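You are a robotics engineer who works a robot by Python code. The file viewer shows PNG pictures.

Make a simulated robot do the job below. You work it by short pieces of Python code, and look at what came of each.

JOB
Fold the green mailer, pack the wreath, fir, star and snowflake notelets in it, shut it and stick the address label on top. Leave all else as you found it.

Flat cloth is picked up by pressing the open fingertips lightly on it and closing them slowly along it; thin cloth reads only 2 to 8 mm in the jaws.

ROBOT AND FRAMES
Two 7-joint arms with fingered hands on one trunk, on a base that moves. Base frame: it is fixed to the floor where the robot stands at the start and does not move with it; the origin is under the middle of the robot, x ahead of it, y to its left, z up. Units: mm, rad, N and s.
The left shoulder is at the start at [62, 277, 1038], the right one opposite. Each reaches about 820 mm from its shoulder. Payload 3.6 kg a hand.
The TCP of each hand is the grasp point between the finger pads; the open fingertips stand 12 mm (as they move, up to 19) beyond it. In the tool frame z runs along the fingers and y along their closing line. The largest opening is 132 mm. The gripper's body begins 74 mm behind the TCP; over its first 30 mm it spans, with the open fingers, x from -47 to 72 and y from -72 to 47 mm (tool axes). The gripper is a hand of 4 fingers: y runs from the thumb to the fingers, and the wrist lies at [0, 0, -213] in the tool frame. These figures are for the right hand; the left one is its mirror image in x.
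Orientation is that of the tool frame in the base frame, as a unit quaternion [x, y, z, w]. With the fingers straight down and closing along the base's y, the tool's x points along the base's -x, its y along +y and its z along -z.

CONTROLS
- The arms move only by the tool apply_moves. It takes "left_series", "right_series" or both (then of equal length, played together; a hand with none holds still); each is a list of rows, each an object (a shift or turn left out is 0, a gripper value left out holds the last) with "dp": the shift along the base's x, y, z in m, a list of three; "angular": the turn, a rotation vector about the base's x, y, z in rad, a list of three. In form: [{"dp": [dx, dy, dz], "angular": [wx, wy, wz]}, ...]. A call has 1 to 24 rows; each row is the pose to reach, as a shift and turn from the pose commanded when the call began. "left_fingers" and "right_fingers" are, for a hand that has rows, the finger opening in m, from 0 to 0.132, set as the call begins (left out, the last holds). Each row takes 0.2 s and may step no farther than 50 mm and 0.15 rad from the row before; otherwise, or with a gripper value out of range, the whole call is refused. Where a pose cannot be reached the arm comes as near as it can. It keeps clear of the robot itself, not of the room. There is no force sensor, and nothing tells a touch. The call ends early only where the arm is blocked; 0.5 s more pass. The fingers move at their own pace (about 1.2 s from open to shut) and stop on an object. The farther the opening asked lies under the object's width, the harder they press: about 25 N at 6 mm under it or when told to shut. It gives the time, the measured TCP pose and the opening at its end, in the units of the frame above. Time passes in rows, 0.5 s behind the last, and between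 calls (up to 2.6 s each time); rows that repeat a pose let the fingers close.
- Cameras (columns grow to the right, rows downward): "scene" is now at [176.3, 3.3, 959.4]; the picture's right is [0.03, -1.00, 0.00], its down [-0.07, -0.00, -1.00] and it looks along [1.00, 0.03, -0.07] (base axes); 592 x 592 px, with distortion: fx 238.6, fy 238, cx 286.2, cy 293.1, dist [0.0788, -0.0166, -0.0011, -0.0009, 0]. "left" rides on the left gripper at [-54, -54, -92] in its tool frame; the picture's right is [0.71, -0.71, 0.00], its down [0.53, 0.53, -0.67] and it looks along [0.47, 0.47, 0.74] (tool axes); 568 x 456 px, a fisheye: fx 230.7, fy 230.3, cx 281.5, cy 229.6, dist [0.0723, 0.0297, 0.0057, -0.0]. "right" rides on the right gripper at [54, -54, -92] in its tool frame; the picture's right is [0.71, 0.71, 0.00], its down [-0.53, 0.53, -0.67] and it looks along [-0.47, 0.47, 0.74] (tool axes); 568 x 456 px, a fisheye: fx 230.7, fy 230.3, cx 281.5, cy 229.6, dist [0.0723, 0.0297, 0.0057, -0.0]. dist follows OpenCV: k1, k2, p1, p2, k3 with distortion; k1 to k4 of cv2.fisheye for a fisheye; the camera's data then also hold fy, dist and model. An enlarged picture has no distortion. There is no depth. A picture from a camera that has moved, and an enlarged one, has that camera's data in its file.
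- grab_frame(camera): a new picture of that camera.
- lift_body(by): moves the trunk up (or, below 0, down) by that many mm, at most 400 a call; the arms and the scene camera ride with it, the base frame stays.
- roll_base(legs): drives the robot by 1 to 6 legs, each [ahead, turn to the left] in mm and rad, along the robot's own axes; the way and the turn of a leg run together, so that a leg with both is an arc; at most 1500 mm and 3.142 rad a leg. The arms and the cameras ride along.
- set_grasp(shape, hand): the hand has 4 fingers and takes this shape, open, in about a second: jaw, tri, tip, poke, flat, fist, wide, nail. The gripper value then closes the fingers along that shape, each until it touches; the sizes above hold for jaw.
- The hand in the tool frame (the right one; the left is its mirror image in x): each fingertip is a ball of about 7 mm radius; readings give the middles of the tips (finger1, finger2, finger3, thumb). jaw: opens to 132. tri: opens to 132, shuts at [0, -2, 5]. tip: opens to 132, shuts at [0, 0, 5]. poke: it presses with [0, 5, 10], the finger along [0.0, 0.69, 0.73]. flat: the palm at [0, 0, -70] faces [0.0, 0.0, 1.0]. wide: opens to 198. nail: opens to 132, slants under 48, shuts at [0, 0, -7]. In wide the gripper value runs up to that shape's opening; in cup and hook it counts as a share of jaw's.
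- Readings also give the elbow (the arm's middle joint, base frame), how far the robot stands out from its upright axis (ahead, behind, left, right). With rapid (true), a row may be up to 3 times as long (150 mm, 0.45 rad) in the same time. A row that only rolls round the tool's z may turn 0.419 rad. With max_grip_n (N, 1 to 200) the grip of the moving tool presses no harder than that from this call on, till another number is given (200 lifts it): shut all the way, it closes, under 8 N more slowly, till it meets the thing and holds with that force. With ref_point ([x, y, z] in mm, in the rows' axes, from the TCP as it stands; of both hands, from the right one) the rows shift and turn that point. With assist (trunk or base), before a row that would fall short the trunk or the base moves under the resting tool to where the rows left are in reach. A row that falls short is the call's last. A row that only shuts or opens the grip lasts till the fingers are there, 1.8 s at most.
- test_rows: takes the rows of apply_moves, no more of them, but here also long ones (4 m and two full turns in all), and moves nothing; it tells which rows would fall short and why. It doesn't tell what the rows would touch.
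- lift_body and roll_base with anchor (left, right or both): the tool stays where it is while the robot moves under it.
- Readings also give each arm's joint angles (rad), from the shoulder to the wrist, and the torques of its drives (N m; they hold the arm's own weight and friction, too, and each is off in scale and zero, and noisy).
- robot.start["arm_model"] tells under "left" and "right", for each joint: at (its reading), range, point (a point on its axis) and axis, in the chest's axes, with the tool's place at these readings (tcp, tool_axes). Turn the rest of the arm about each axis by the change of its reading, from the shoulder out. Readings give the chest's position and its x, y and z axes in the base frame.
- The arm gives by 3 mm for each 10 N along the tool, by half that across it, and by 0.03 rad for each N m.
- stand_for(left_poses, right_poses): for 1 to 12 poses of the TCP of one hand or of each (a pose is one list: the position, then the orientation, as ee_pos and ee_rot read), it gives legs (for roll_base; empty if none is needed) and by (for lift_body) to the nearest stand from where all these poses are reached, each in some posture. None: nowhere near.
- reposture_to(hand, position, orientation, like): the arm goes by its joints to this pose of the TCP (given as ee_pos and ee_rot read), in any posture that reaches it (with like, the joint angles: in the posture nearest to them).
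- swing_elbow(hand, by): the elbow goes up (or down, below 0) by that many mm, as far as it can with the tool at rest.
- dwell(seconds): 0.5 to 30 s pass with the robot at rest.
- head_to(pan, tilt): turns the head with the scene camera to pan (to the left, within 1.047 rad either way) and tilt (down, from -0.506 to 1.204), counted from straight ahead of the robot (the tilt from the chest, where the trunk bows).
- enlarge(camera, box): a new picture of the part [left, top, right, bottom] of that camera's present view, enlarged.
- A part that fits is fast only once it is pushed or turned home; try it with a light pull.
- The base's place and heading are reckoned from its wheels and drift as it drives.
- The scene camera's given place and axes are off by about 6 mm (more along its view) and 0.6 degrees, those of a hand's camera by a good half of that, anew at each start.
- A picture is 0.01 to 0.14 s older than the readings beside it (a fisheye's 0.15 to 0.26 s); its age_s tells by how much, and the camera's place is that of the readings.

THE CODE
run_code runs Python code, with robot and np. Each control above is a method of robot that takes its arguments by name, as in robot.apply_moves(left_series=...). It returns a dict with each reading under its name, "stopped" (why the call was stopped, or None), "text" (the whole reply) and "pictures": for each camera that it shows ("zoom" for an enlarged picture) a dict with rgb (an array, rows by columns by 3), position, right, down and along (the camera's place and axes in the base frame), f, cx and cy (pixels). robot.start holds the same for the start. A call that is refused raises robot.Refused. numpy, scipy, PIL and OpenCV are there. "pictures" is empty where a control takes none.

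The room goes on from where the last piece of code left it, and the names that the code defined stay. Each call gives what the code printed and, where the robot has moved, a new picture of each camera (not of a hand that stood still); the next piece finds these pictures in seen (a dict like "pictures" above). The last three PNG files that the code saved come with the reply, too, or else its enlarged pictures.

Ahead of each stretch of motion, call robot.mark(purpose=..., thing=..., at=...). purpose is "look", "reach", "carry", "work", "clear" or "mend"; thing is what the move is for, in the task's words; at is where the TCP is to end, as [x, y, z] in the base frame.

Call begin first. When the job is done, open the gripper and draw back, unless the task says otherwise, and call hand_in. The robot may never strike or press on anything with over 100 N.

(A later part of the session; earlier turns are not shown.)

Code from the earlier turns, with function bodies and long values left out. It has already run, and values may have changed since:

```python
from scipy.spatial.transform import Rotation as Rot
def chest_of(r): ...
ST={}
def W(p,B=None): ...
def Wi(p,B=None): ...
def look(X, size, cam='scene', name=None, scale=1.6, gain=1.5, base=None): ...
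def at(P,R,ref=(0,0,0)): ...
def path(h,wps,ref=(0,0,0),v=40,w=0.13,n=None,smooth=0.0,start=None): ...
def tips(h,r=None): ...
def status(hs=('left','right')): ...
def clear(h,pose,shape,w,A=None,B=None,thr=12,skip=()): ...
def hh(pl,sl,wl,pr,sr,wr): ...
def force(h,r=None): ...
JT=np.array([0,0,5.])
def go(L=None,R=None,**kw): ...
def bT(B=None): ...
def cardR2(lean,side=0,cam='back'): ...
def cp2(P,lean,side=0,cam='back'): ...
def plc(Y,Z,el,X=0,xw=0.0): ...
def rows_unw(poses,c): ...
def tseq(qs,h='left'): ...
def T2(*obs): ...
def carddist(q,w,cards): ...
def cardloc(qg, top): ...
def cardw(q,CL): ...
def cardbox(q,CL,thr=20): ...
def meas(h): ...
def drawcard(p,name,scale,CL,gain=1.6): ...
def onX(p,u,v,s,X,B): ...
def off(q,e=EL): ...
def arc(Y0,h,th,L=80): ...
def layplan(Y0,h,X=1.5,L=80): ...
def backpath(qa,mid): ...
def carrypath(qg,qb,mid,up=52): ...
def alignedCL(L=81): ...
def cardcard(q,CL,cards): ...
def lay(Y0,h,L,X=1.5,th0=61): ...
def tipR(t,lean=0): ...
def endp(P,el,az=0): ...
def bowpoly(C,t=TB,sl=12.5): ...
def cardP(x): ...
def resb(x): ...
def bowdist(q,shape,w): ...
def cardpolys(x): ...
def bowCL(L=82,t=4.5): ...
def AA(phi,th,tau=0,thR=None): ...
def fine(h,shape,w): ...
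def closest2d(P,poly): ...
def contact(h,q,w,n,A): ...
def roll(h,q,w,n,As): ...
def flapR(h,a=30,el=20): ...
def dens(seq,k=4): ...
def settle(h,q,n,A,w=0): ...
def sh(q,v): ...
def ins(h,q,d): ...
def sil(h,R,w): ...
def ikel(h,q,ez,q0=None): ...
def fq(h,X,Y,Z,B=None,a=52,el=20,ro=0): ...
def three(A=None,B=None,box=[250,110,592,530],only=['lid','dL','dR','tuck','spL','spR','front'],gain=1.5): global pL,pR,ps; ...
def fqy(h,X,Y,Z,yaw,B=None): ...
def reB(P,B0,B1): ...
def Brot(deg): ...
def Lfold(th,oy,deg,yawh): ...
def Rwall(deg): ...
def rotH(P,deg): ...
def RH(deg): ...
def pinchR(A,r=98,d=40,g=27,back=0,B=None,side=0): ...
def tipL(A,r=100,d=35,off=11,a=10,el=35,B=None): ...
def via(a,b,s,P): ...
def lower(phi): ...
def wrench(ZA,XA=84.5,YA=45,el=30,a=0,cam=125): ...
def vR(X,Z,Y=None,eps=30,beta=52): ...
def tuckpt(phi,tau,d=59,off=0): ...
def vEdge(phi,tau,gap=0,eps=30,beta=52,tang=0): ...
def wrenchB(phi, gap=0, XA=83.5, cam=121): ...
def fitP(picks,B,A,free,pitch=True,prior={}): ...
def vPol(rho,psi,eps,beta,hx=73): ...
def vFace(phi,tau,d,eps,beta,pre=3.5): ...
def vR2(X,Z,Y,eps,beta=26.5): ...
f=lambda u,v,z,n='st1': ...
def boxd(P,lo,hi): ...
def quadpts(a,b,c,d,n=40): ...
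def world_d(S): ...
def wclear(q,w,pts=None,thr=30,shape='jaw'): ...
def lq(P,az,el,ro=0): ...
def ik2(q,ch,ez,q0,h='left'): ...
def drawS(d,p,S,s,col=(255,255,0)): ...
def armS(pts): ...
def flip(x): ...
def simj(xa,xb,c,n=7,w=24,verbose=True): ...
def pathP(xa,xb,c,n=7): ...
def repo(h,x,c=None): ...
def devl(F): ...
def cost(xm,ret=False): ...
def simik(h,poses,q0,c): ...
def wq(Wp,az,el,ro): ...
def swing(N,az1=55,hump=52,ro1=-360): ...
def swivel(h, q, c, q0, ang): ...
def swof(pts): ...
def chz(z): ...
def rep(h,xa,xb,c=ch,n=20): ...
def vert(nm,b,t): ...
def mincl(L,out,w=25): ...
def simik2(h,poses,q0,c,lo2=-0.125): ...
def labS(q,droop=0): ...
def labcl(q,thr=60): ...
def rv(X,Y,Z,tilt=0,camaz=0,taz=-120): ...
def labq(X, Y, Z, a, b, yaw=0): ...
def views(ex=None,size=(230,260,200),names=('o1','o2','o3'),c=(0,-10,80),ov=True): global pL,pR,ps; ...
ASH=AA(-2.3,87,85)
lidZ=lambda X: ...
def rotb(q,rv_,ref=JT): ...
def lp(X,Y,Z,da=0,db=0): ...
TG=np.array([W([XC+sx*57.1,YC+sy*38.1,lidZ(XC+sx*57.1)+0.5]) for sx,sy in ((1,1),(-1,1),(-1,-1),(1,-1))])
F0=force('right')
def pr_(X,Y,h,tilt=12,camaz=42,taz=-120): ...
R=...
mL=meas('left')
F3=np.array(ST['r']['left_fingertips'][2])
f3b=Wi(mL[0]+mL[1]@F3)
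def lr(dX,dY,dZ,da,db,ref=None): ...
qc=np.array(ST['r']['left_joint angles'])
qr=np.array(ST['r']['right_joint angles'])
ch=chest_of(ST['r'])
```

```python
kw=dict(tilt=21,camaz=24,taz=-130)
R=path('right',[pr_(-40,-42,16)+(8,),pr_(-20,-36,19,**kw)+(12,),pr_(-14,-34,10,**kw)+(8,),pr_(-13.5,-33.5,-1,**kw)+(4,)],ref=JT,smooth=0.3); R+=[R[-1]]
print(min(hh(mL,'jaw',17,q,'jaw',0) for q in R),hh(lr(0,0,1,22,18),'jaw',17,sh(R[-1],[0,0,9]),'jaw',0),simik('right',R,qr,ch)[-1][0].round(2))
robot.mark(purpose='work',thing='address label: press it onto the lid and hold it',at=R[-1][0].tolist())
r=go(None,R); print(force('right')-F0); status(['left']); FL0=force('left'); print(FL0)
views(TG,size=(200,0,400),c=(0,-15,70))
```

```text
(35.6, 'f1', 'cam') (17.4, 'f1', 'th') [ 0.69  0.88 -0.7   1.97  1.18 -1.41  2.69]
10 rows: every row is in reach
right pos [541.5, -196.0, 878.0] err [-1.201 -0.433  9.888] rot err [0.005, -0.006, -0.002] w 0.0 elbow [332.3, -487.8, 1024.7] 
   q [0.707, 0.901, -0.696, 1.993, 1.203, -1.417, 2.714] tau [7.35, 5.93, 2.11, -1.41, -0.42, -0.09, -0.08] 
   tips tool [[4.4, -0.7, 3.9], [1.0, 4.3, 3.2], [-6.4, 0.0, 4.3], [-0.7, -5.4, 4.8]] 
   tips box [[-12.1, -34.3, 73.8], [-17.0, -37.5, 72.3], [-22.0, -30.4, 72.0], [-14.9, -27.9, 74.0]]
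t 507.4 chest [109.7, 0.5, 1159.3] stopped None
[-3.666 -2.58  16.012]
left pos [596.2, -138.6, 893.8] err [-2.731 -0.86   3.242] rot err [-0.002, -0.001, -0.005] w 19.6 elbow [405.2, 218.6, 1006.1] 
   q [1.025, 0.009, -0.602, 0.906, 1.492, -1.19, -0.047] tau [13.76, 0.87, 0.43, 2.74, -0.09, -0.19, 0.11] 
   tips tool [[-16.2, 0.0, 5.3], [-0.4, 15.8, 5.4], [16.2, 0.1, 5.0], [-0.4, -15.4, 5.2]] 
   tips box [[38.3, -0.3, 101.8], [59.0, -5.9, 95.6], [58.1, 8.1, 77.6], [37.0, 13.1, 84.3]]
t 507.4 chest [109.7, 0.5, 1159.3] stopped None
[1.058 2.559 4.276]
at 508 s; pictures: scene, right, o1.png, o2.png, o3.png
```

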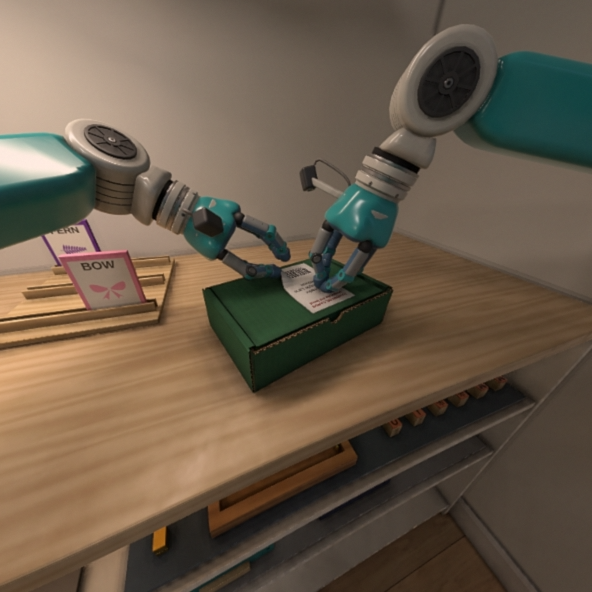

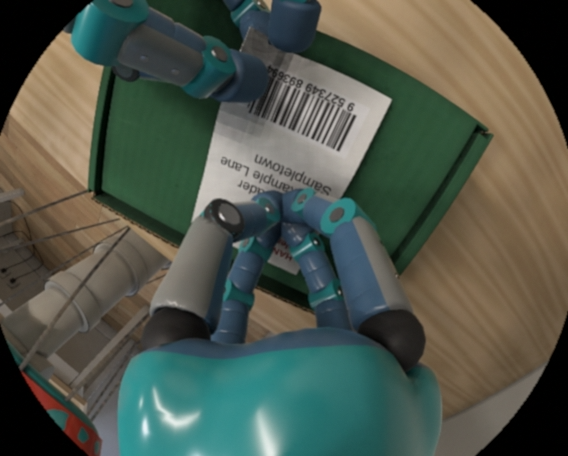

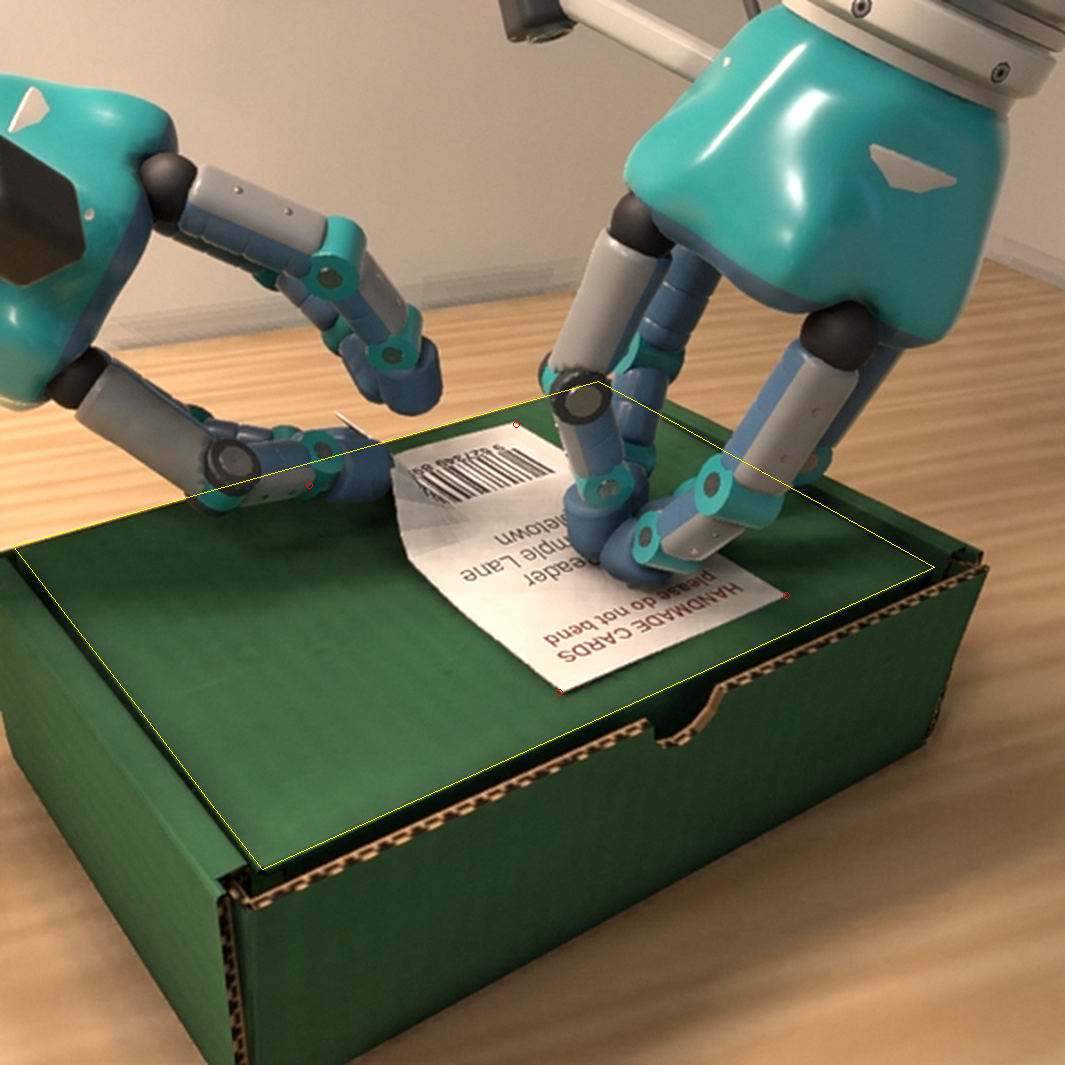

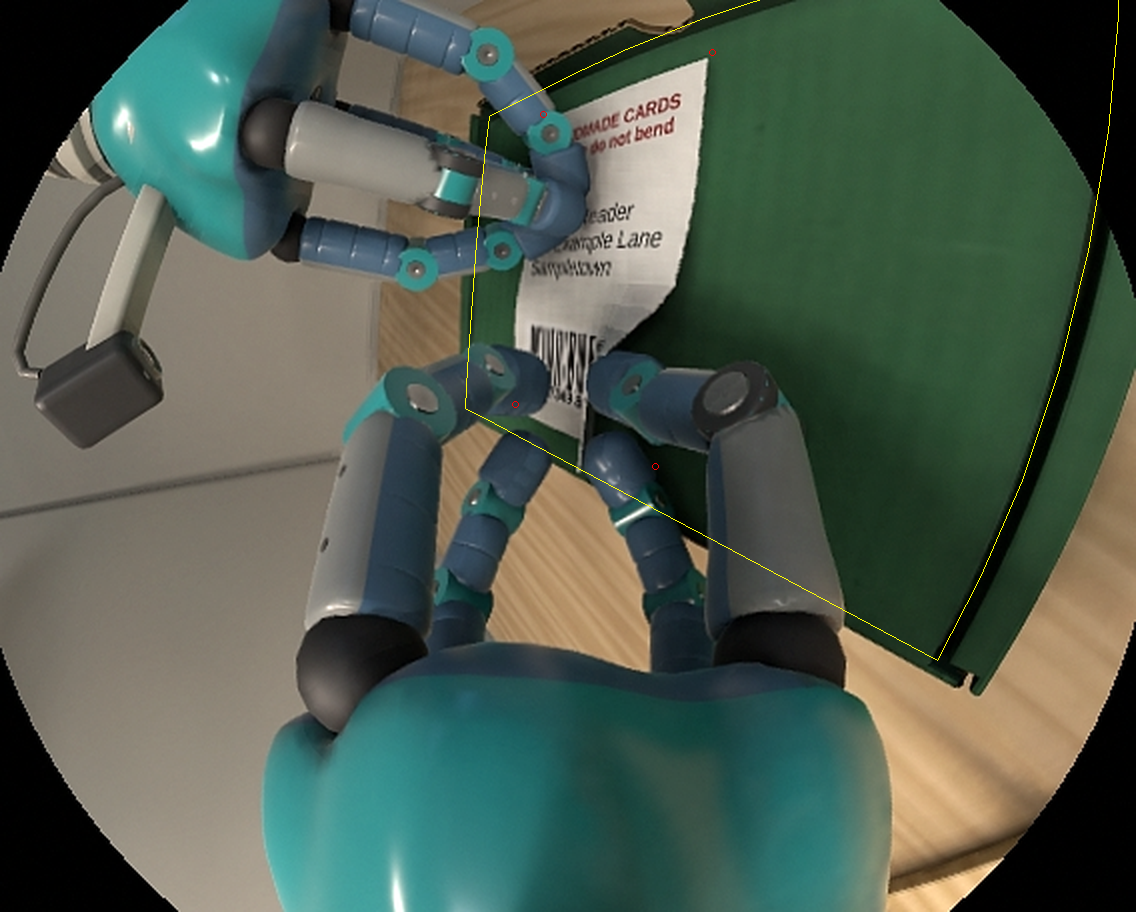

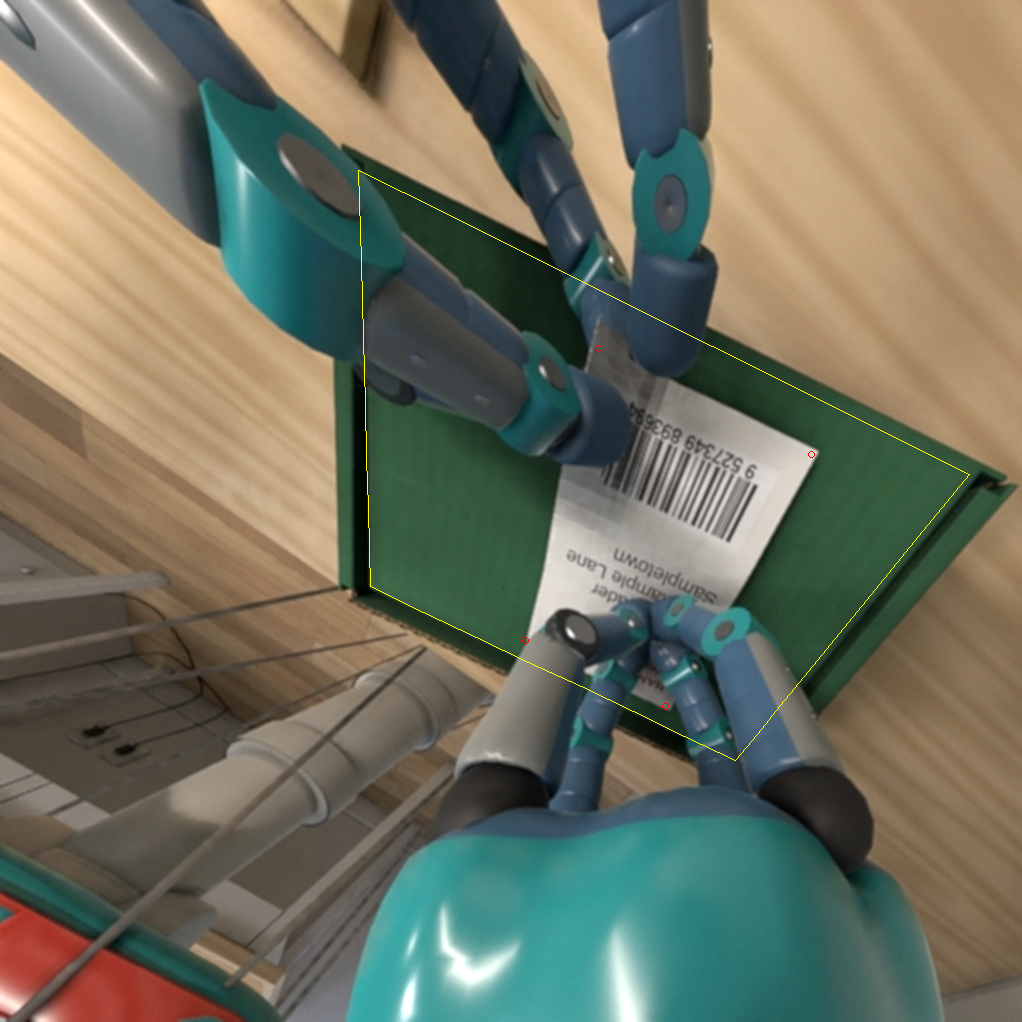

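```python
T=tips('left'); p=look(T[2:].mean(0),90,'left','z1',1.6,1.5); p=look(T[2:].mean(0),45,'scene','z2',1.6,1.6); p=look(T[2],130,'right','z3',1.6,1.5)
```

```text
at 508 s; pictures: z1.png, z2.png, z3.png
```

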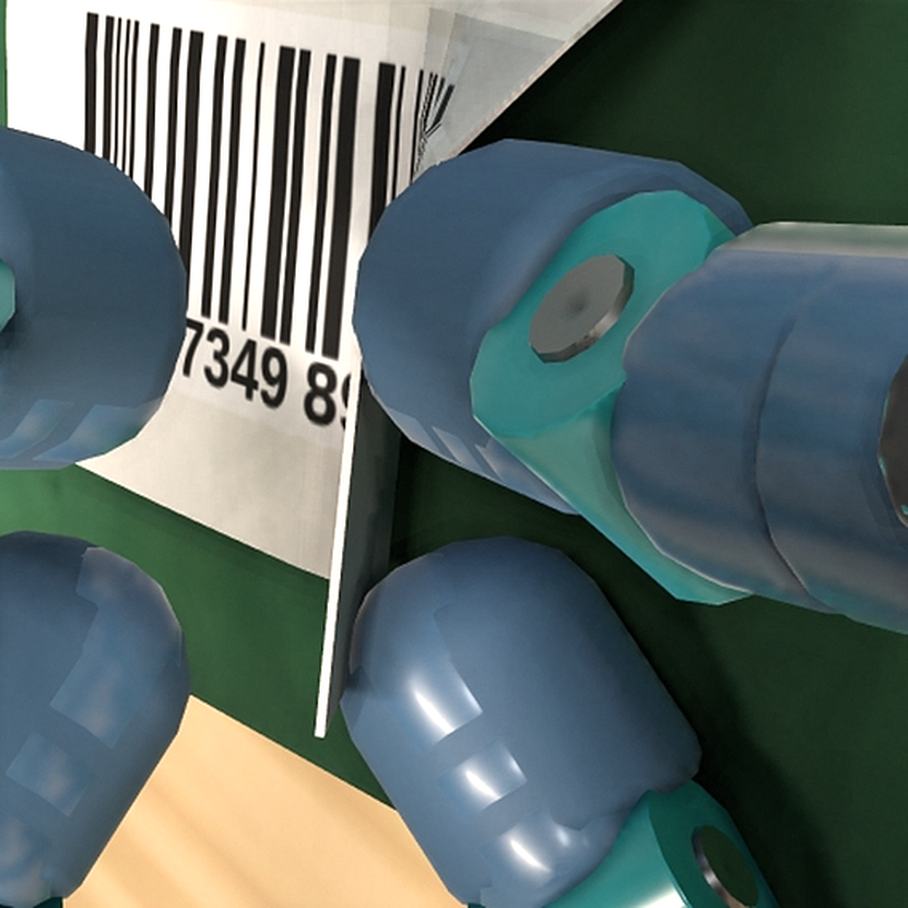

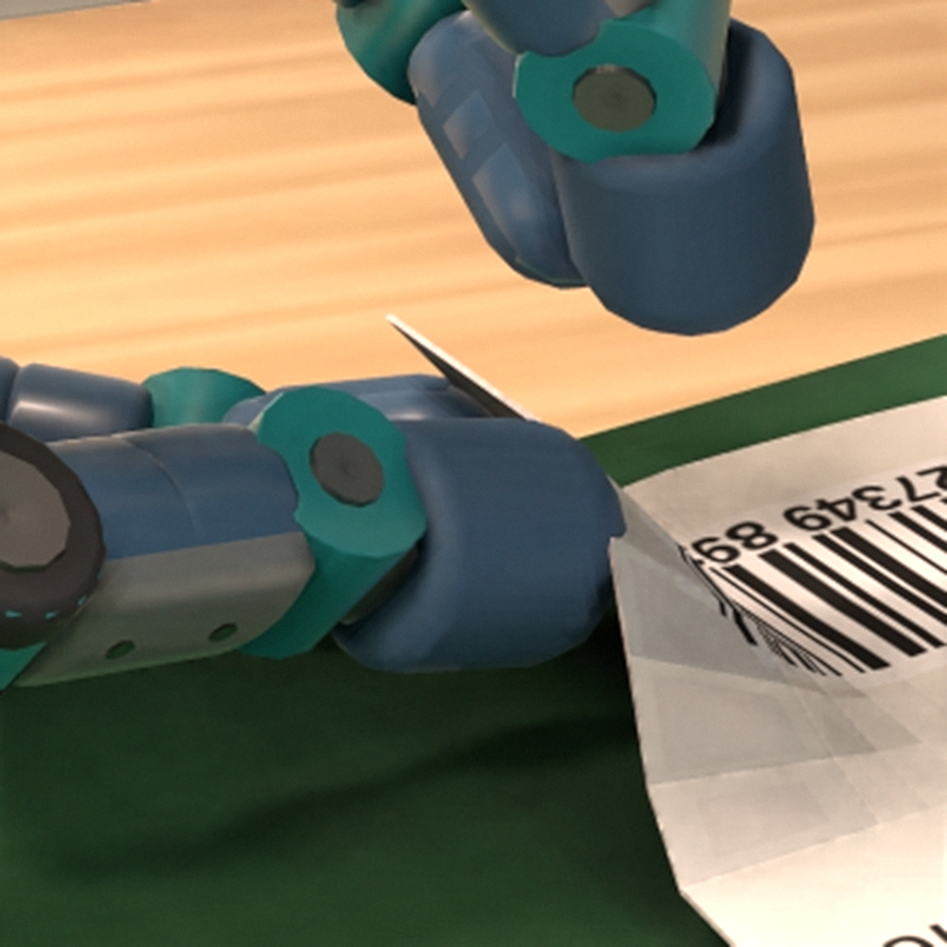

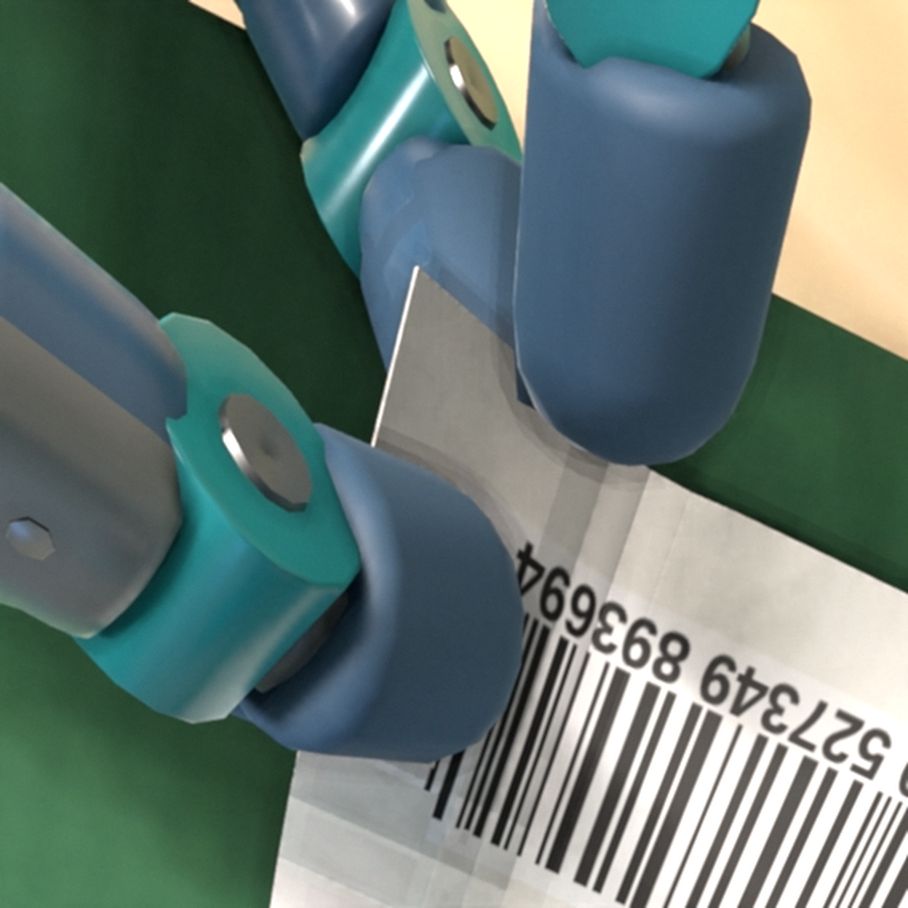

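```python
mL=meas('left'); errL=mL[0]-ST['cmd_left'][0]-[0,0,1]; F3=np.array(ST['r']['left_fingertips'][2]); f3b=Wi(mL[0]+mL[1]@F3)
L=[lr(12*s*s*0.5,12*s*s*0.86,4*min(1,1.5*s),14*s,14*s) for s in (0.2,0.4,0.6,0.8,1)]; print([clear('left',q,'jaw',19,ASH,thr=4) for q in L],hh(L[-1],'jaw',19,meas('right'),'jaw',0))
Lc=[(q[0]-errL,q[1]) for q in L]; cR=ST['cmd_right']; R=[sh(cR,[0,0,-1.5]),sh(cR,[0,0,-3])]
robot.mark(purpose='mend',thing='address label: peel the left fingertip off its corner',at=Lc[-1][0].tolist())
r=go(Lc,R); print(force('left')-FL0,force('right')-F0)
views(TG,size=(200,0,400),c=(0,-15,70))
```

```text
[{}, {}, {}, {}, {}] (32.9, 'f1', 'th')
5 rows: every row is in reach
left pos [596.1, -129.8, 895.5] err [-3.688  0.494  2.827] rot err [-0.006, -0.001, 0.003] w 18.5 elbow [425.9, 223.4, 1026.9] 
   q [1.114, 0.059, -0.764, 1.068, 1.258, -1.234, 0.204] tau [15.82, 0.26, 1.96, 2.75, 0.22, 0.3, -0.02] 
   tips tool [[-16.2, 0.0, 5.3], [-0.4, 15.8, 5.4], [16.7, 0.7, 6.2], [-0.4, -15.4, 5.2]] 
   tips box [[38.7, 6.6, 98.3], [60.5, 2.1, 96.1], [64.0, 19.0, 81.2], [41.3, 23.7, 84.6]]
right pos [543.2, -195.4, 877.2] err [ 0.499  0.167 12.088] rot err [0.007, -0.009, -0.002] w 0.0 elbow [332.3, -487.8, 1024.7] 
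   q [0.707, 0.899, -0.696, 1.991, 1.201, -1.414, 2.712] tau [4.77, 5.17, 0.07, -2.18, -0.63, -0.41, -0.08] 
   tips tool [[4.4, -0.7, 3.9], [1.0, 4.3, 3.2], [-6.4, 0.0, 4.3], [-0.7, -5.4, 4.8]] 
   tips box [[-10.3, -34.1, 73.0], [-15.2, -37.3, 71.5], [-20.2, -30.3, 71.2], [-13.1, -27.7, 73.2]]
t 509.6 chest [109.6, 0.6, 1159.2] stopped None
[-1.199  2.27  -0.108] [-4.695 -3.398 22.858]
at 510 s; pictures: scene, left, o1.png, o2.png, o3.png
```

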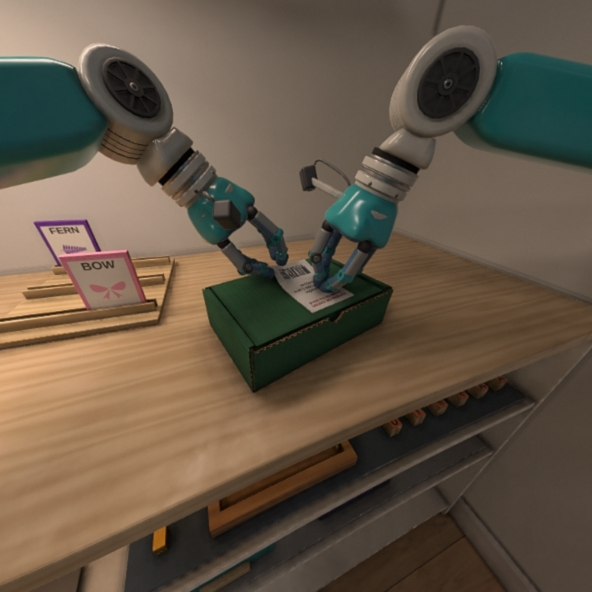

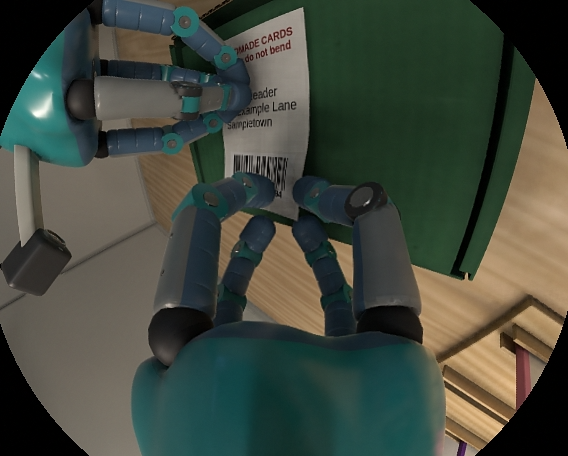

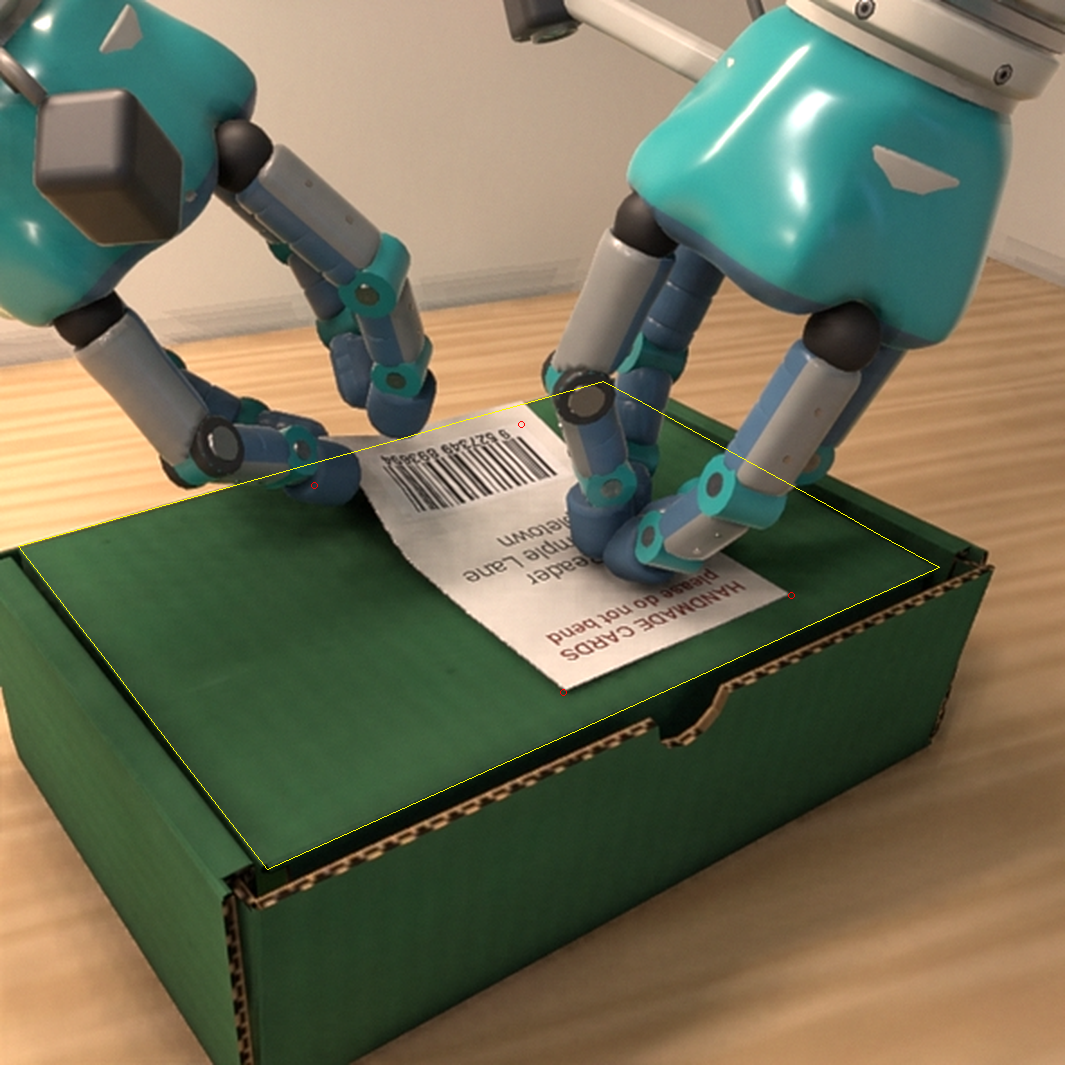

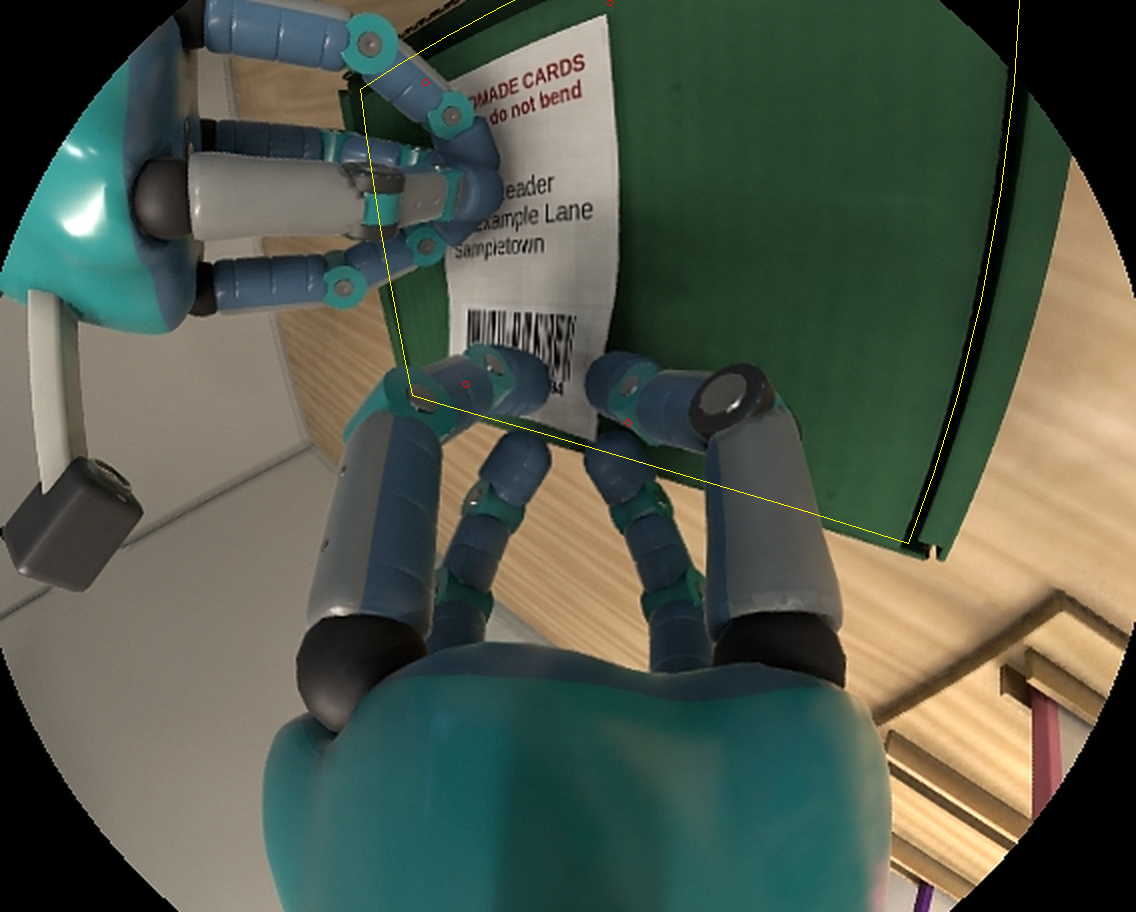

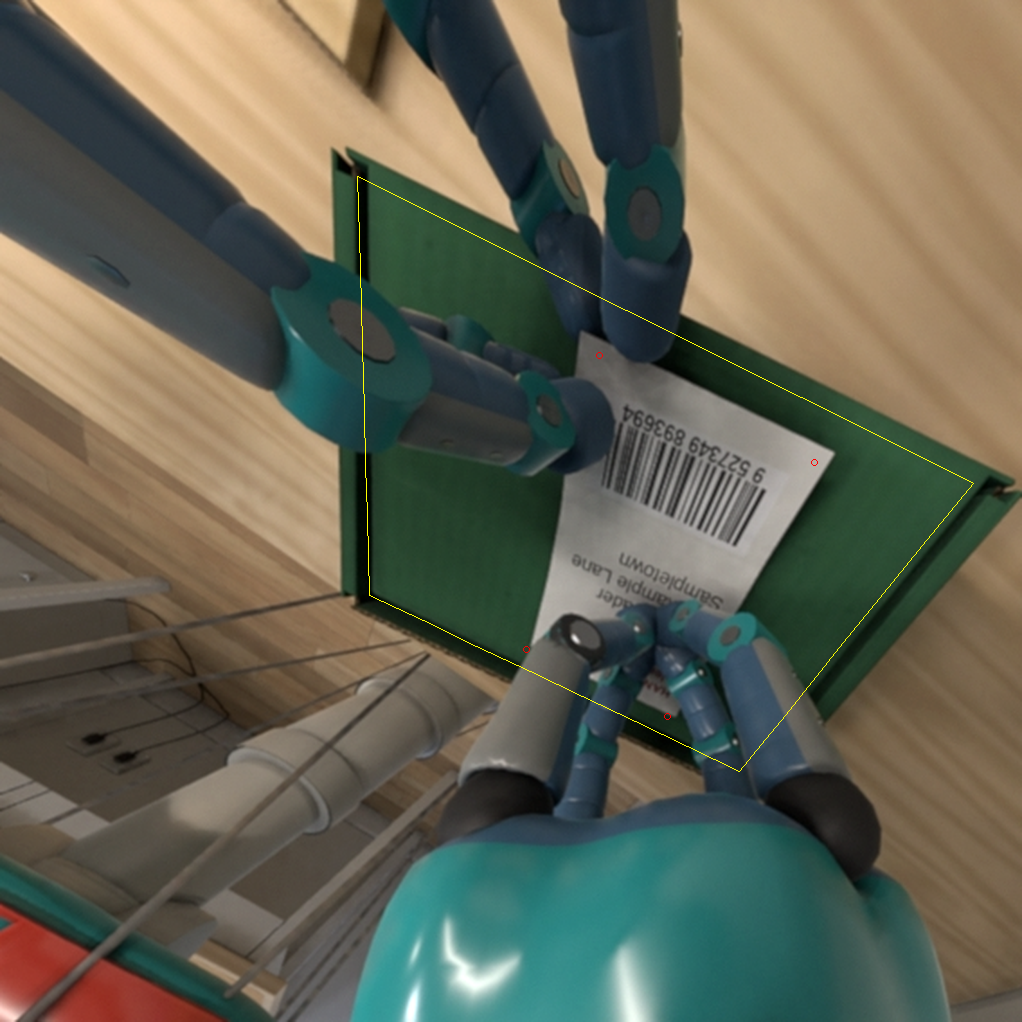

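```python
views(TG)
status()
```

```text
left pos [596.1, -129.8, 895.5] err [-3.688  0.494  2.827] rot err [-0.006, -0.001, 0.003] w 18.5 elbow [425.9, 223.4, 1026.9] 
   q [1.114, 0.059, -0.764, 1.068, 1.258, -1.234, 0.204] tau [15.82, 0.26, 1.96, 2.75, 0.22, 0.3, -0.02] 
   tips tool [[-16.2, 0.0, 5.3], [-0.4, 15.8, 5.4], [16.7, 0.7, 6.2], [-0.4, -15.4, 5.2]] 
   tips box [[38.7, 6.6, 98.3], [60.5, 2.1, 96.1], [64.0, 19.0, 81.2], [41.3, 23.7, 84.6]]
right pos [543.2, -195.4, 877.2] err [ 0.499  0.167 12.088] rot err [0.007, -0.009, -0.002] w 0.0 elbow [332.3, -487.8, 1024.7] 
   q [0.707, 0.899, -0.696, 1.991, 1.201, -1.414, 2.712] tau [4.77, 5.17, 0.07, -2.18, -0.63, -0.41, -0.08] 
   tips tool [[4.4, -0.7, 3.9], [1.0, 4.3, 3.2], [-6.4, 0.0, 4.3], [-0.7, -5.4, 4.8]] 
   tips box [[-10.3, -34.1, 73.0], [-15.2, -37.3, 71.5], [-20.2, -30.3, 71.2], [-13.1, -27.7, 73.2]]
t 509.6 chest [109.6, 0.6, 1159.2] stopped None
at 510 s; pictures: o1.png, o2.png, o3.png
```

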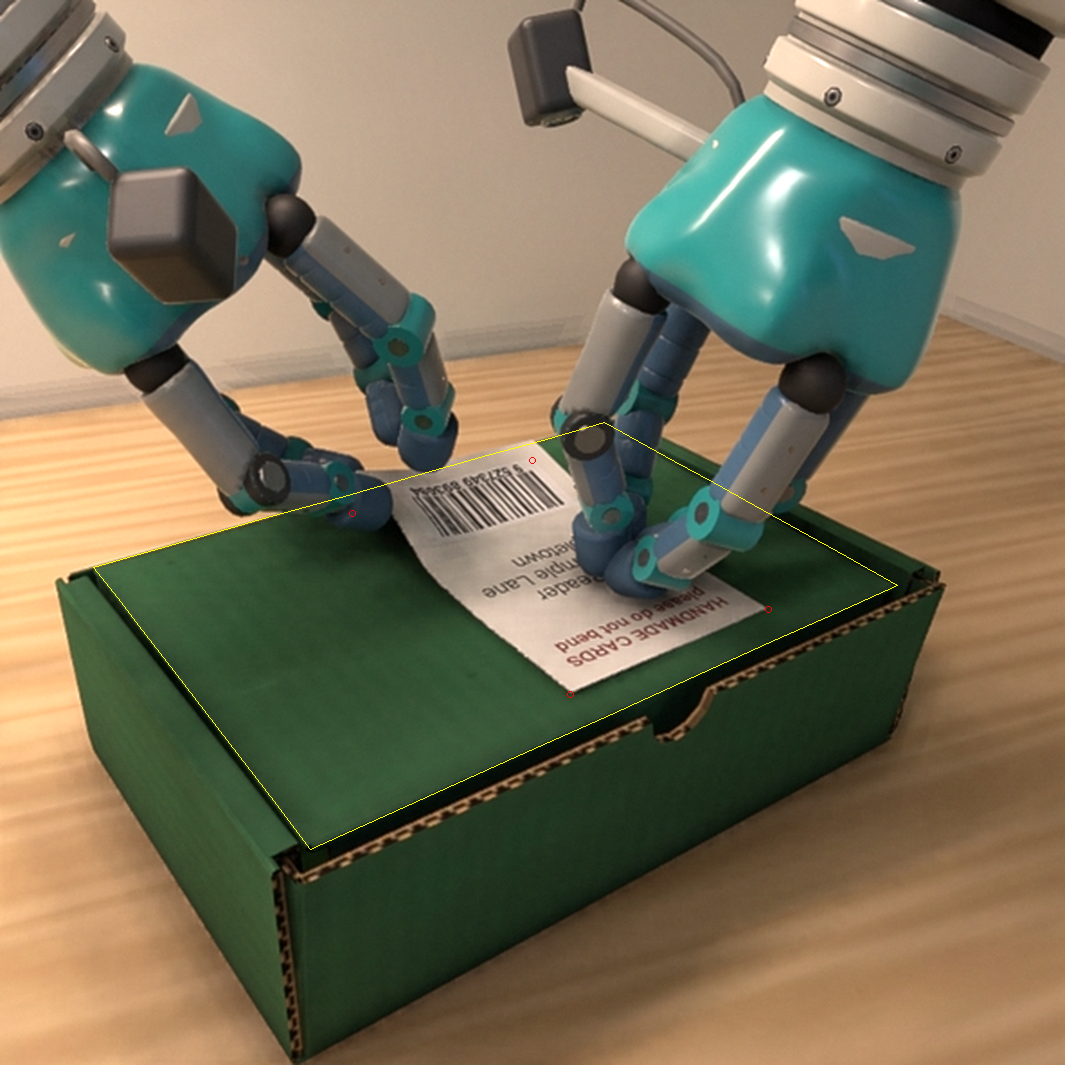

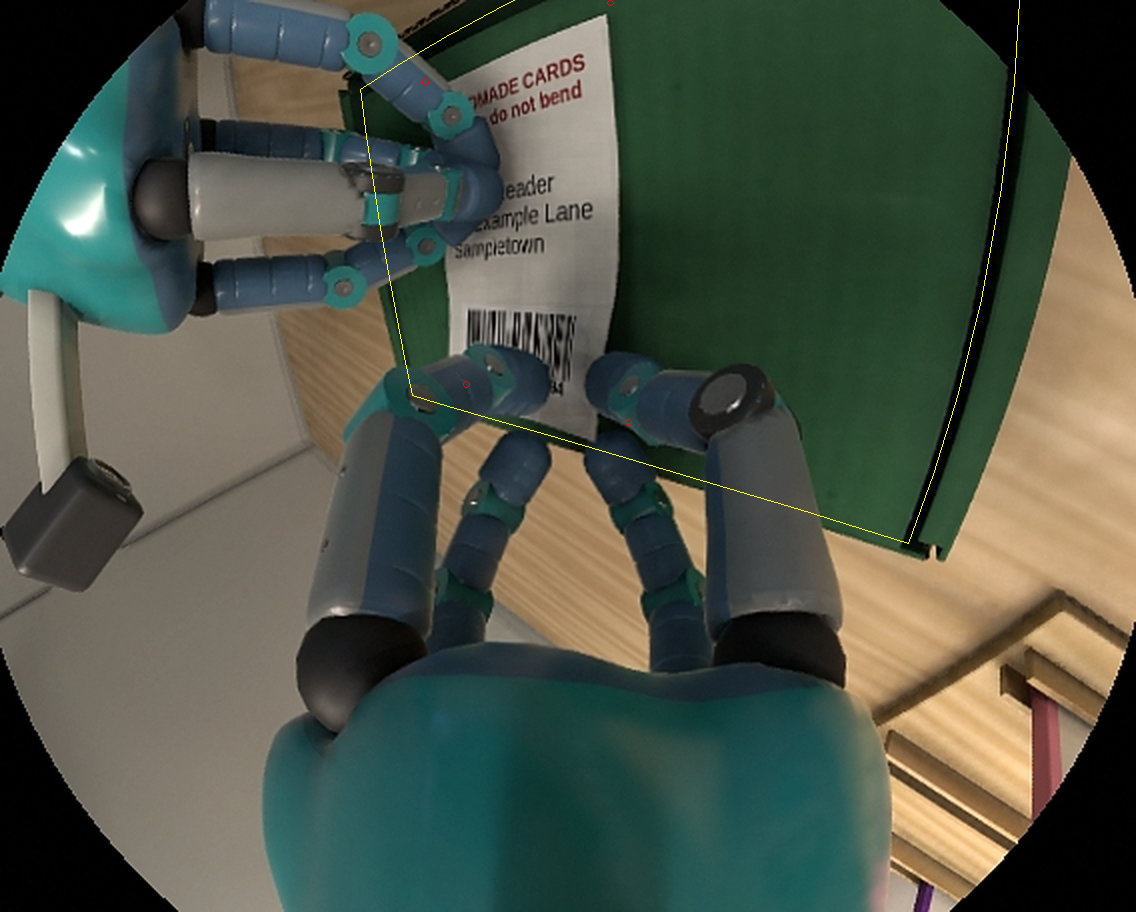

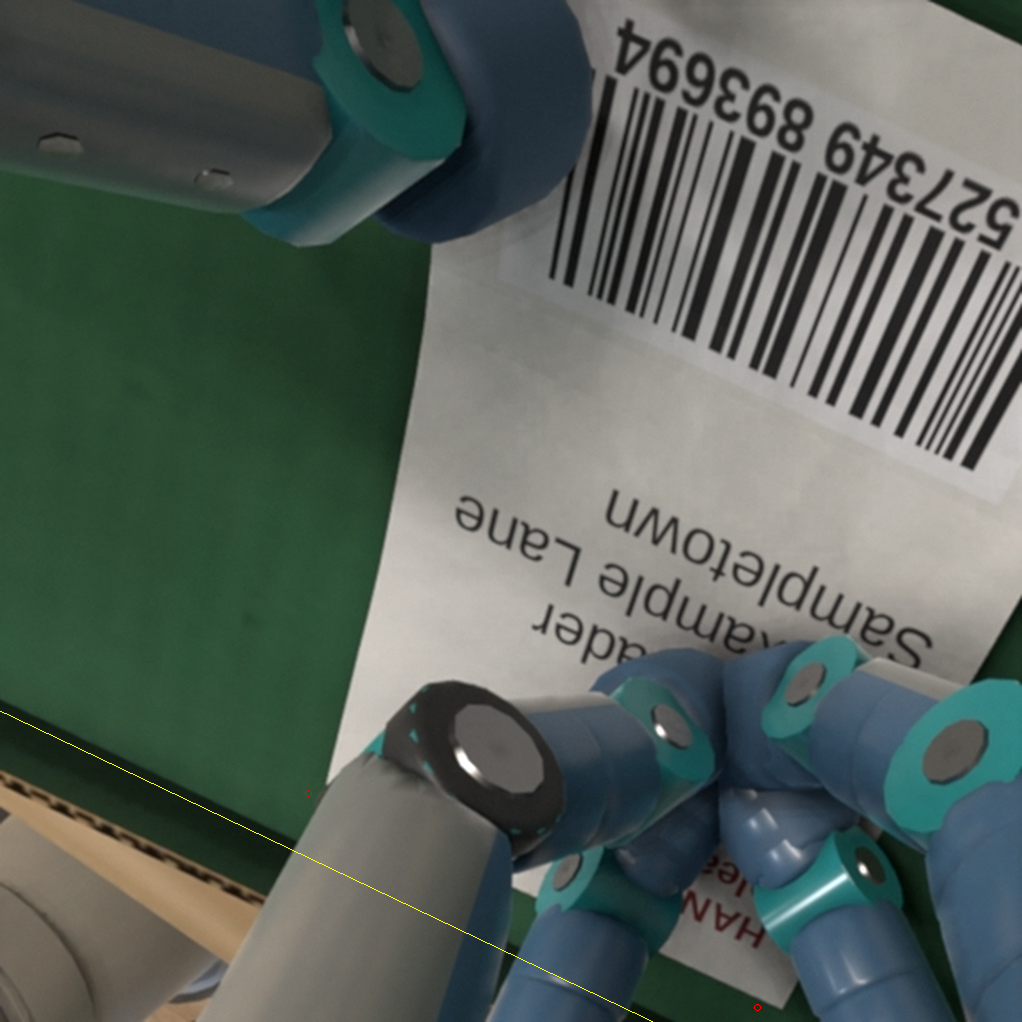

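```python
q1=sh(ST['cmd_left'],[6,15,0.5])
L=path('left',[q1],v=4)
r=ST['r']; out=simik('left',L,r['left_joint angles'],chest_of(r))
print(len(L),mincl(L,out,20))
robot.mark(purpose='clear',thing='address label',at=[float(x) for x in q1[0]])
go(L=L)
status(); print(force('right')-F0)
views(TG)
```

```text
5 (73.1, 'table:f3')
5 rows: every row is in reach
left pos [600.3, -114.4, 894.9] err [-1.573 -0.126  1.727] rot err [-0.005, -0.003, 0.004] w 18.5 elbow [423.4, 237.3, 1023.7] 
   q [1.094, 0.098, -0.756, 1.11, 1.267, -1.251, 0.201] tau [14.86, 1.19, 1.96, 3.33, 0.14, 0.17, 0.08] 
   tips tool [[-16.2, 0.0, 5.3], [-0.4, 15.8, 5.4], [16.7, 0.7, 6.2], [-0.4, -15.4, 5.2]] 
   tips box [[46.6, 20.5, 97.6], [68.4, 15.9, 95.5], [71.9, 32.9, 80.6], [49.2, 37.6, 84.0]]
t 511.1 chest [109.6, 0.7, 1159.2] stopped None
left pos [600.3, -114.4, 894.9] err [-1.573 -0.126  1.727] rot err [-0.005, -0.003, 0.004] w 18.5 elbow [423.4, 237.3, 1023.7] 
   q [1.094, 0.098, -0.756, 1.11, 1.267, -1.251, 0.201] tau [14.86, 1.19, 1.96, 3.33, 0.14, 0.17, 0.08] 
   tips tool [[-16.2, 0.0, 5.3], [-0.4, 15.8, 5.4], [16.7, 0.7, 6.2], [-0.4, -15.4, 5.2]] 
   tips box [[46.6, 20.5, 97.6], [68.4, 15.9, 95.5], [71.9, 32.9, 80.6], [49.2, 37.6, 84.0]]
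right pos [543.3, -195.4, 877.2] err [ 0.599  0.167 12.088] rot err [0.007, -0.009, -0.002] w 0.0 elbow [332.3, -487.8, 1024.7] 
   q [0.707, 0.899, -0.696, 1.991, 1.201, -1.414, 2.712] tau [5.04, 5.21, 0.09, -2.19, -0.58, -0.4, -0.06] 
   tips tool [[4.4, -0.7, 3.9], [1.0, 4.3, 3.2], [-6.4, 0.0, 4.3], [-0.7, -5.4, 4.8]] 
   tips box [[-10.2, -34.1, 73.0], [-15.1, -37.3, 71.5], [-20.1, -30.3, 71.2], [-13.0, -27.7, 73.2]]
t 511.1 chest [109.6, 0.7, 1159.2] stopped None
[-4.534 -3.41  22.554]
at 511 s; pictures: scene, left, o1.png, o2.png, o3.png
```

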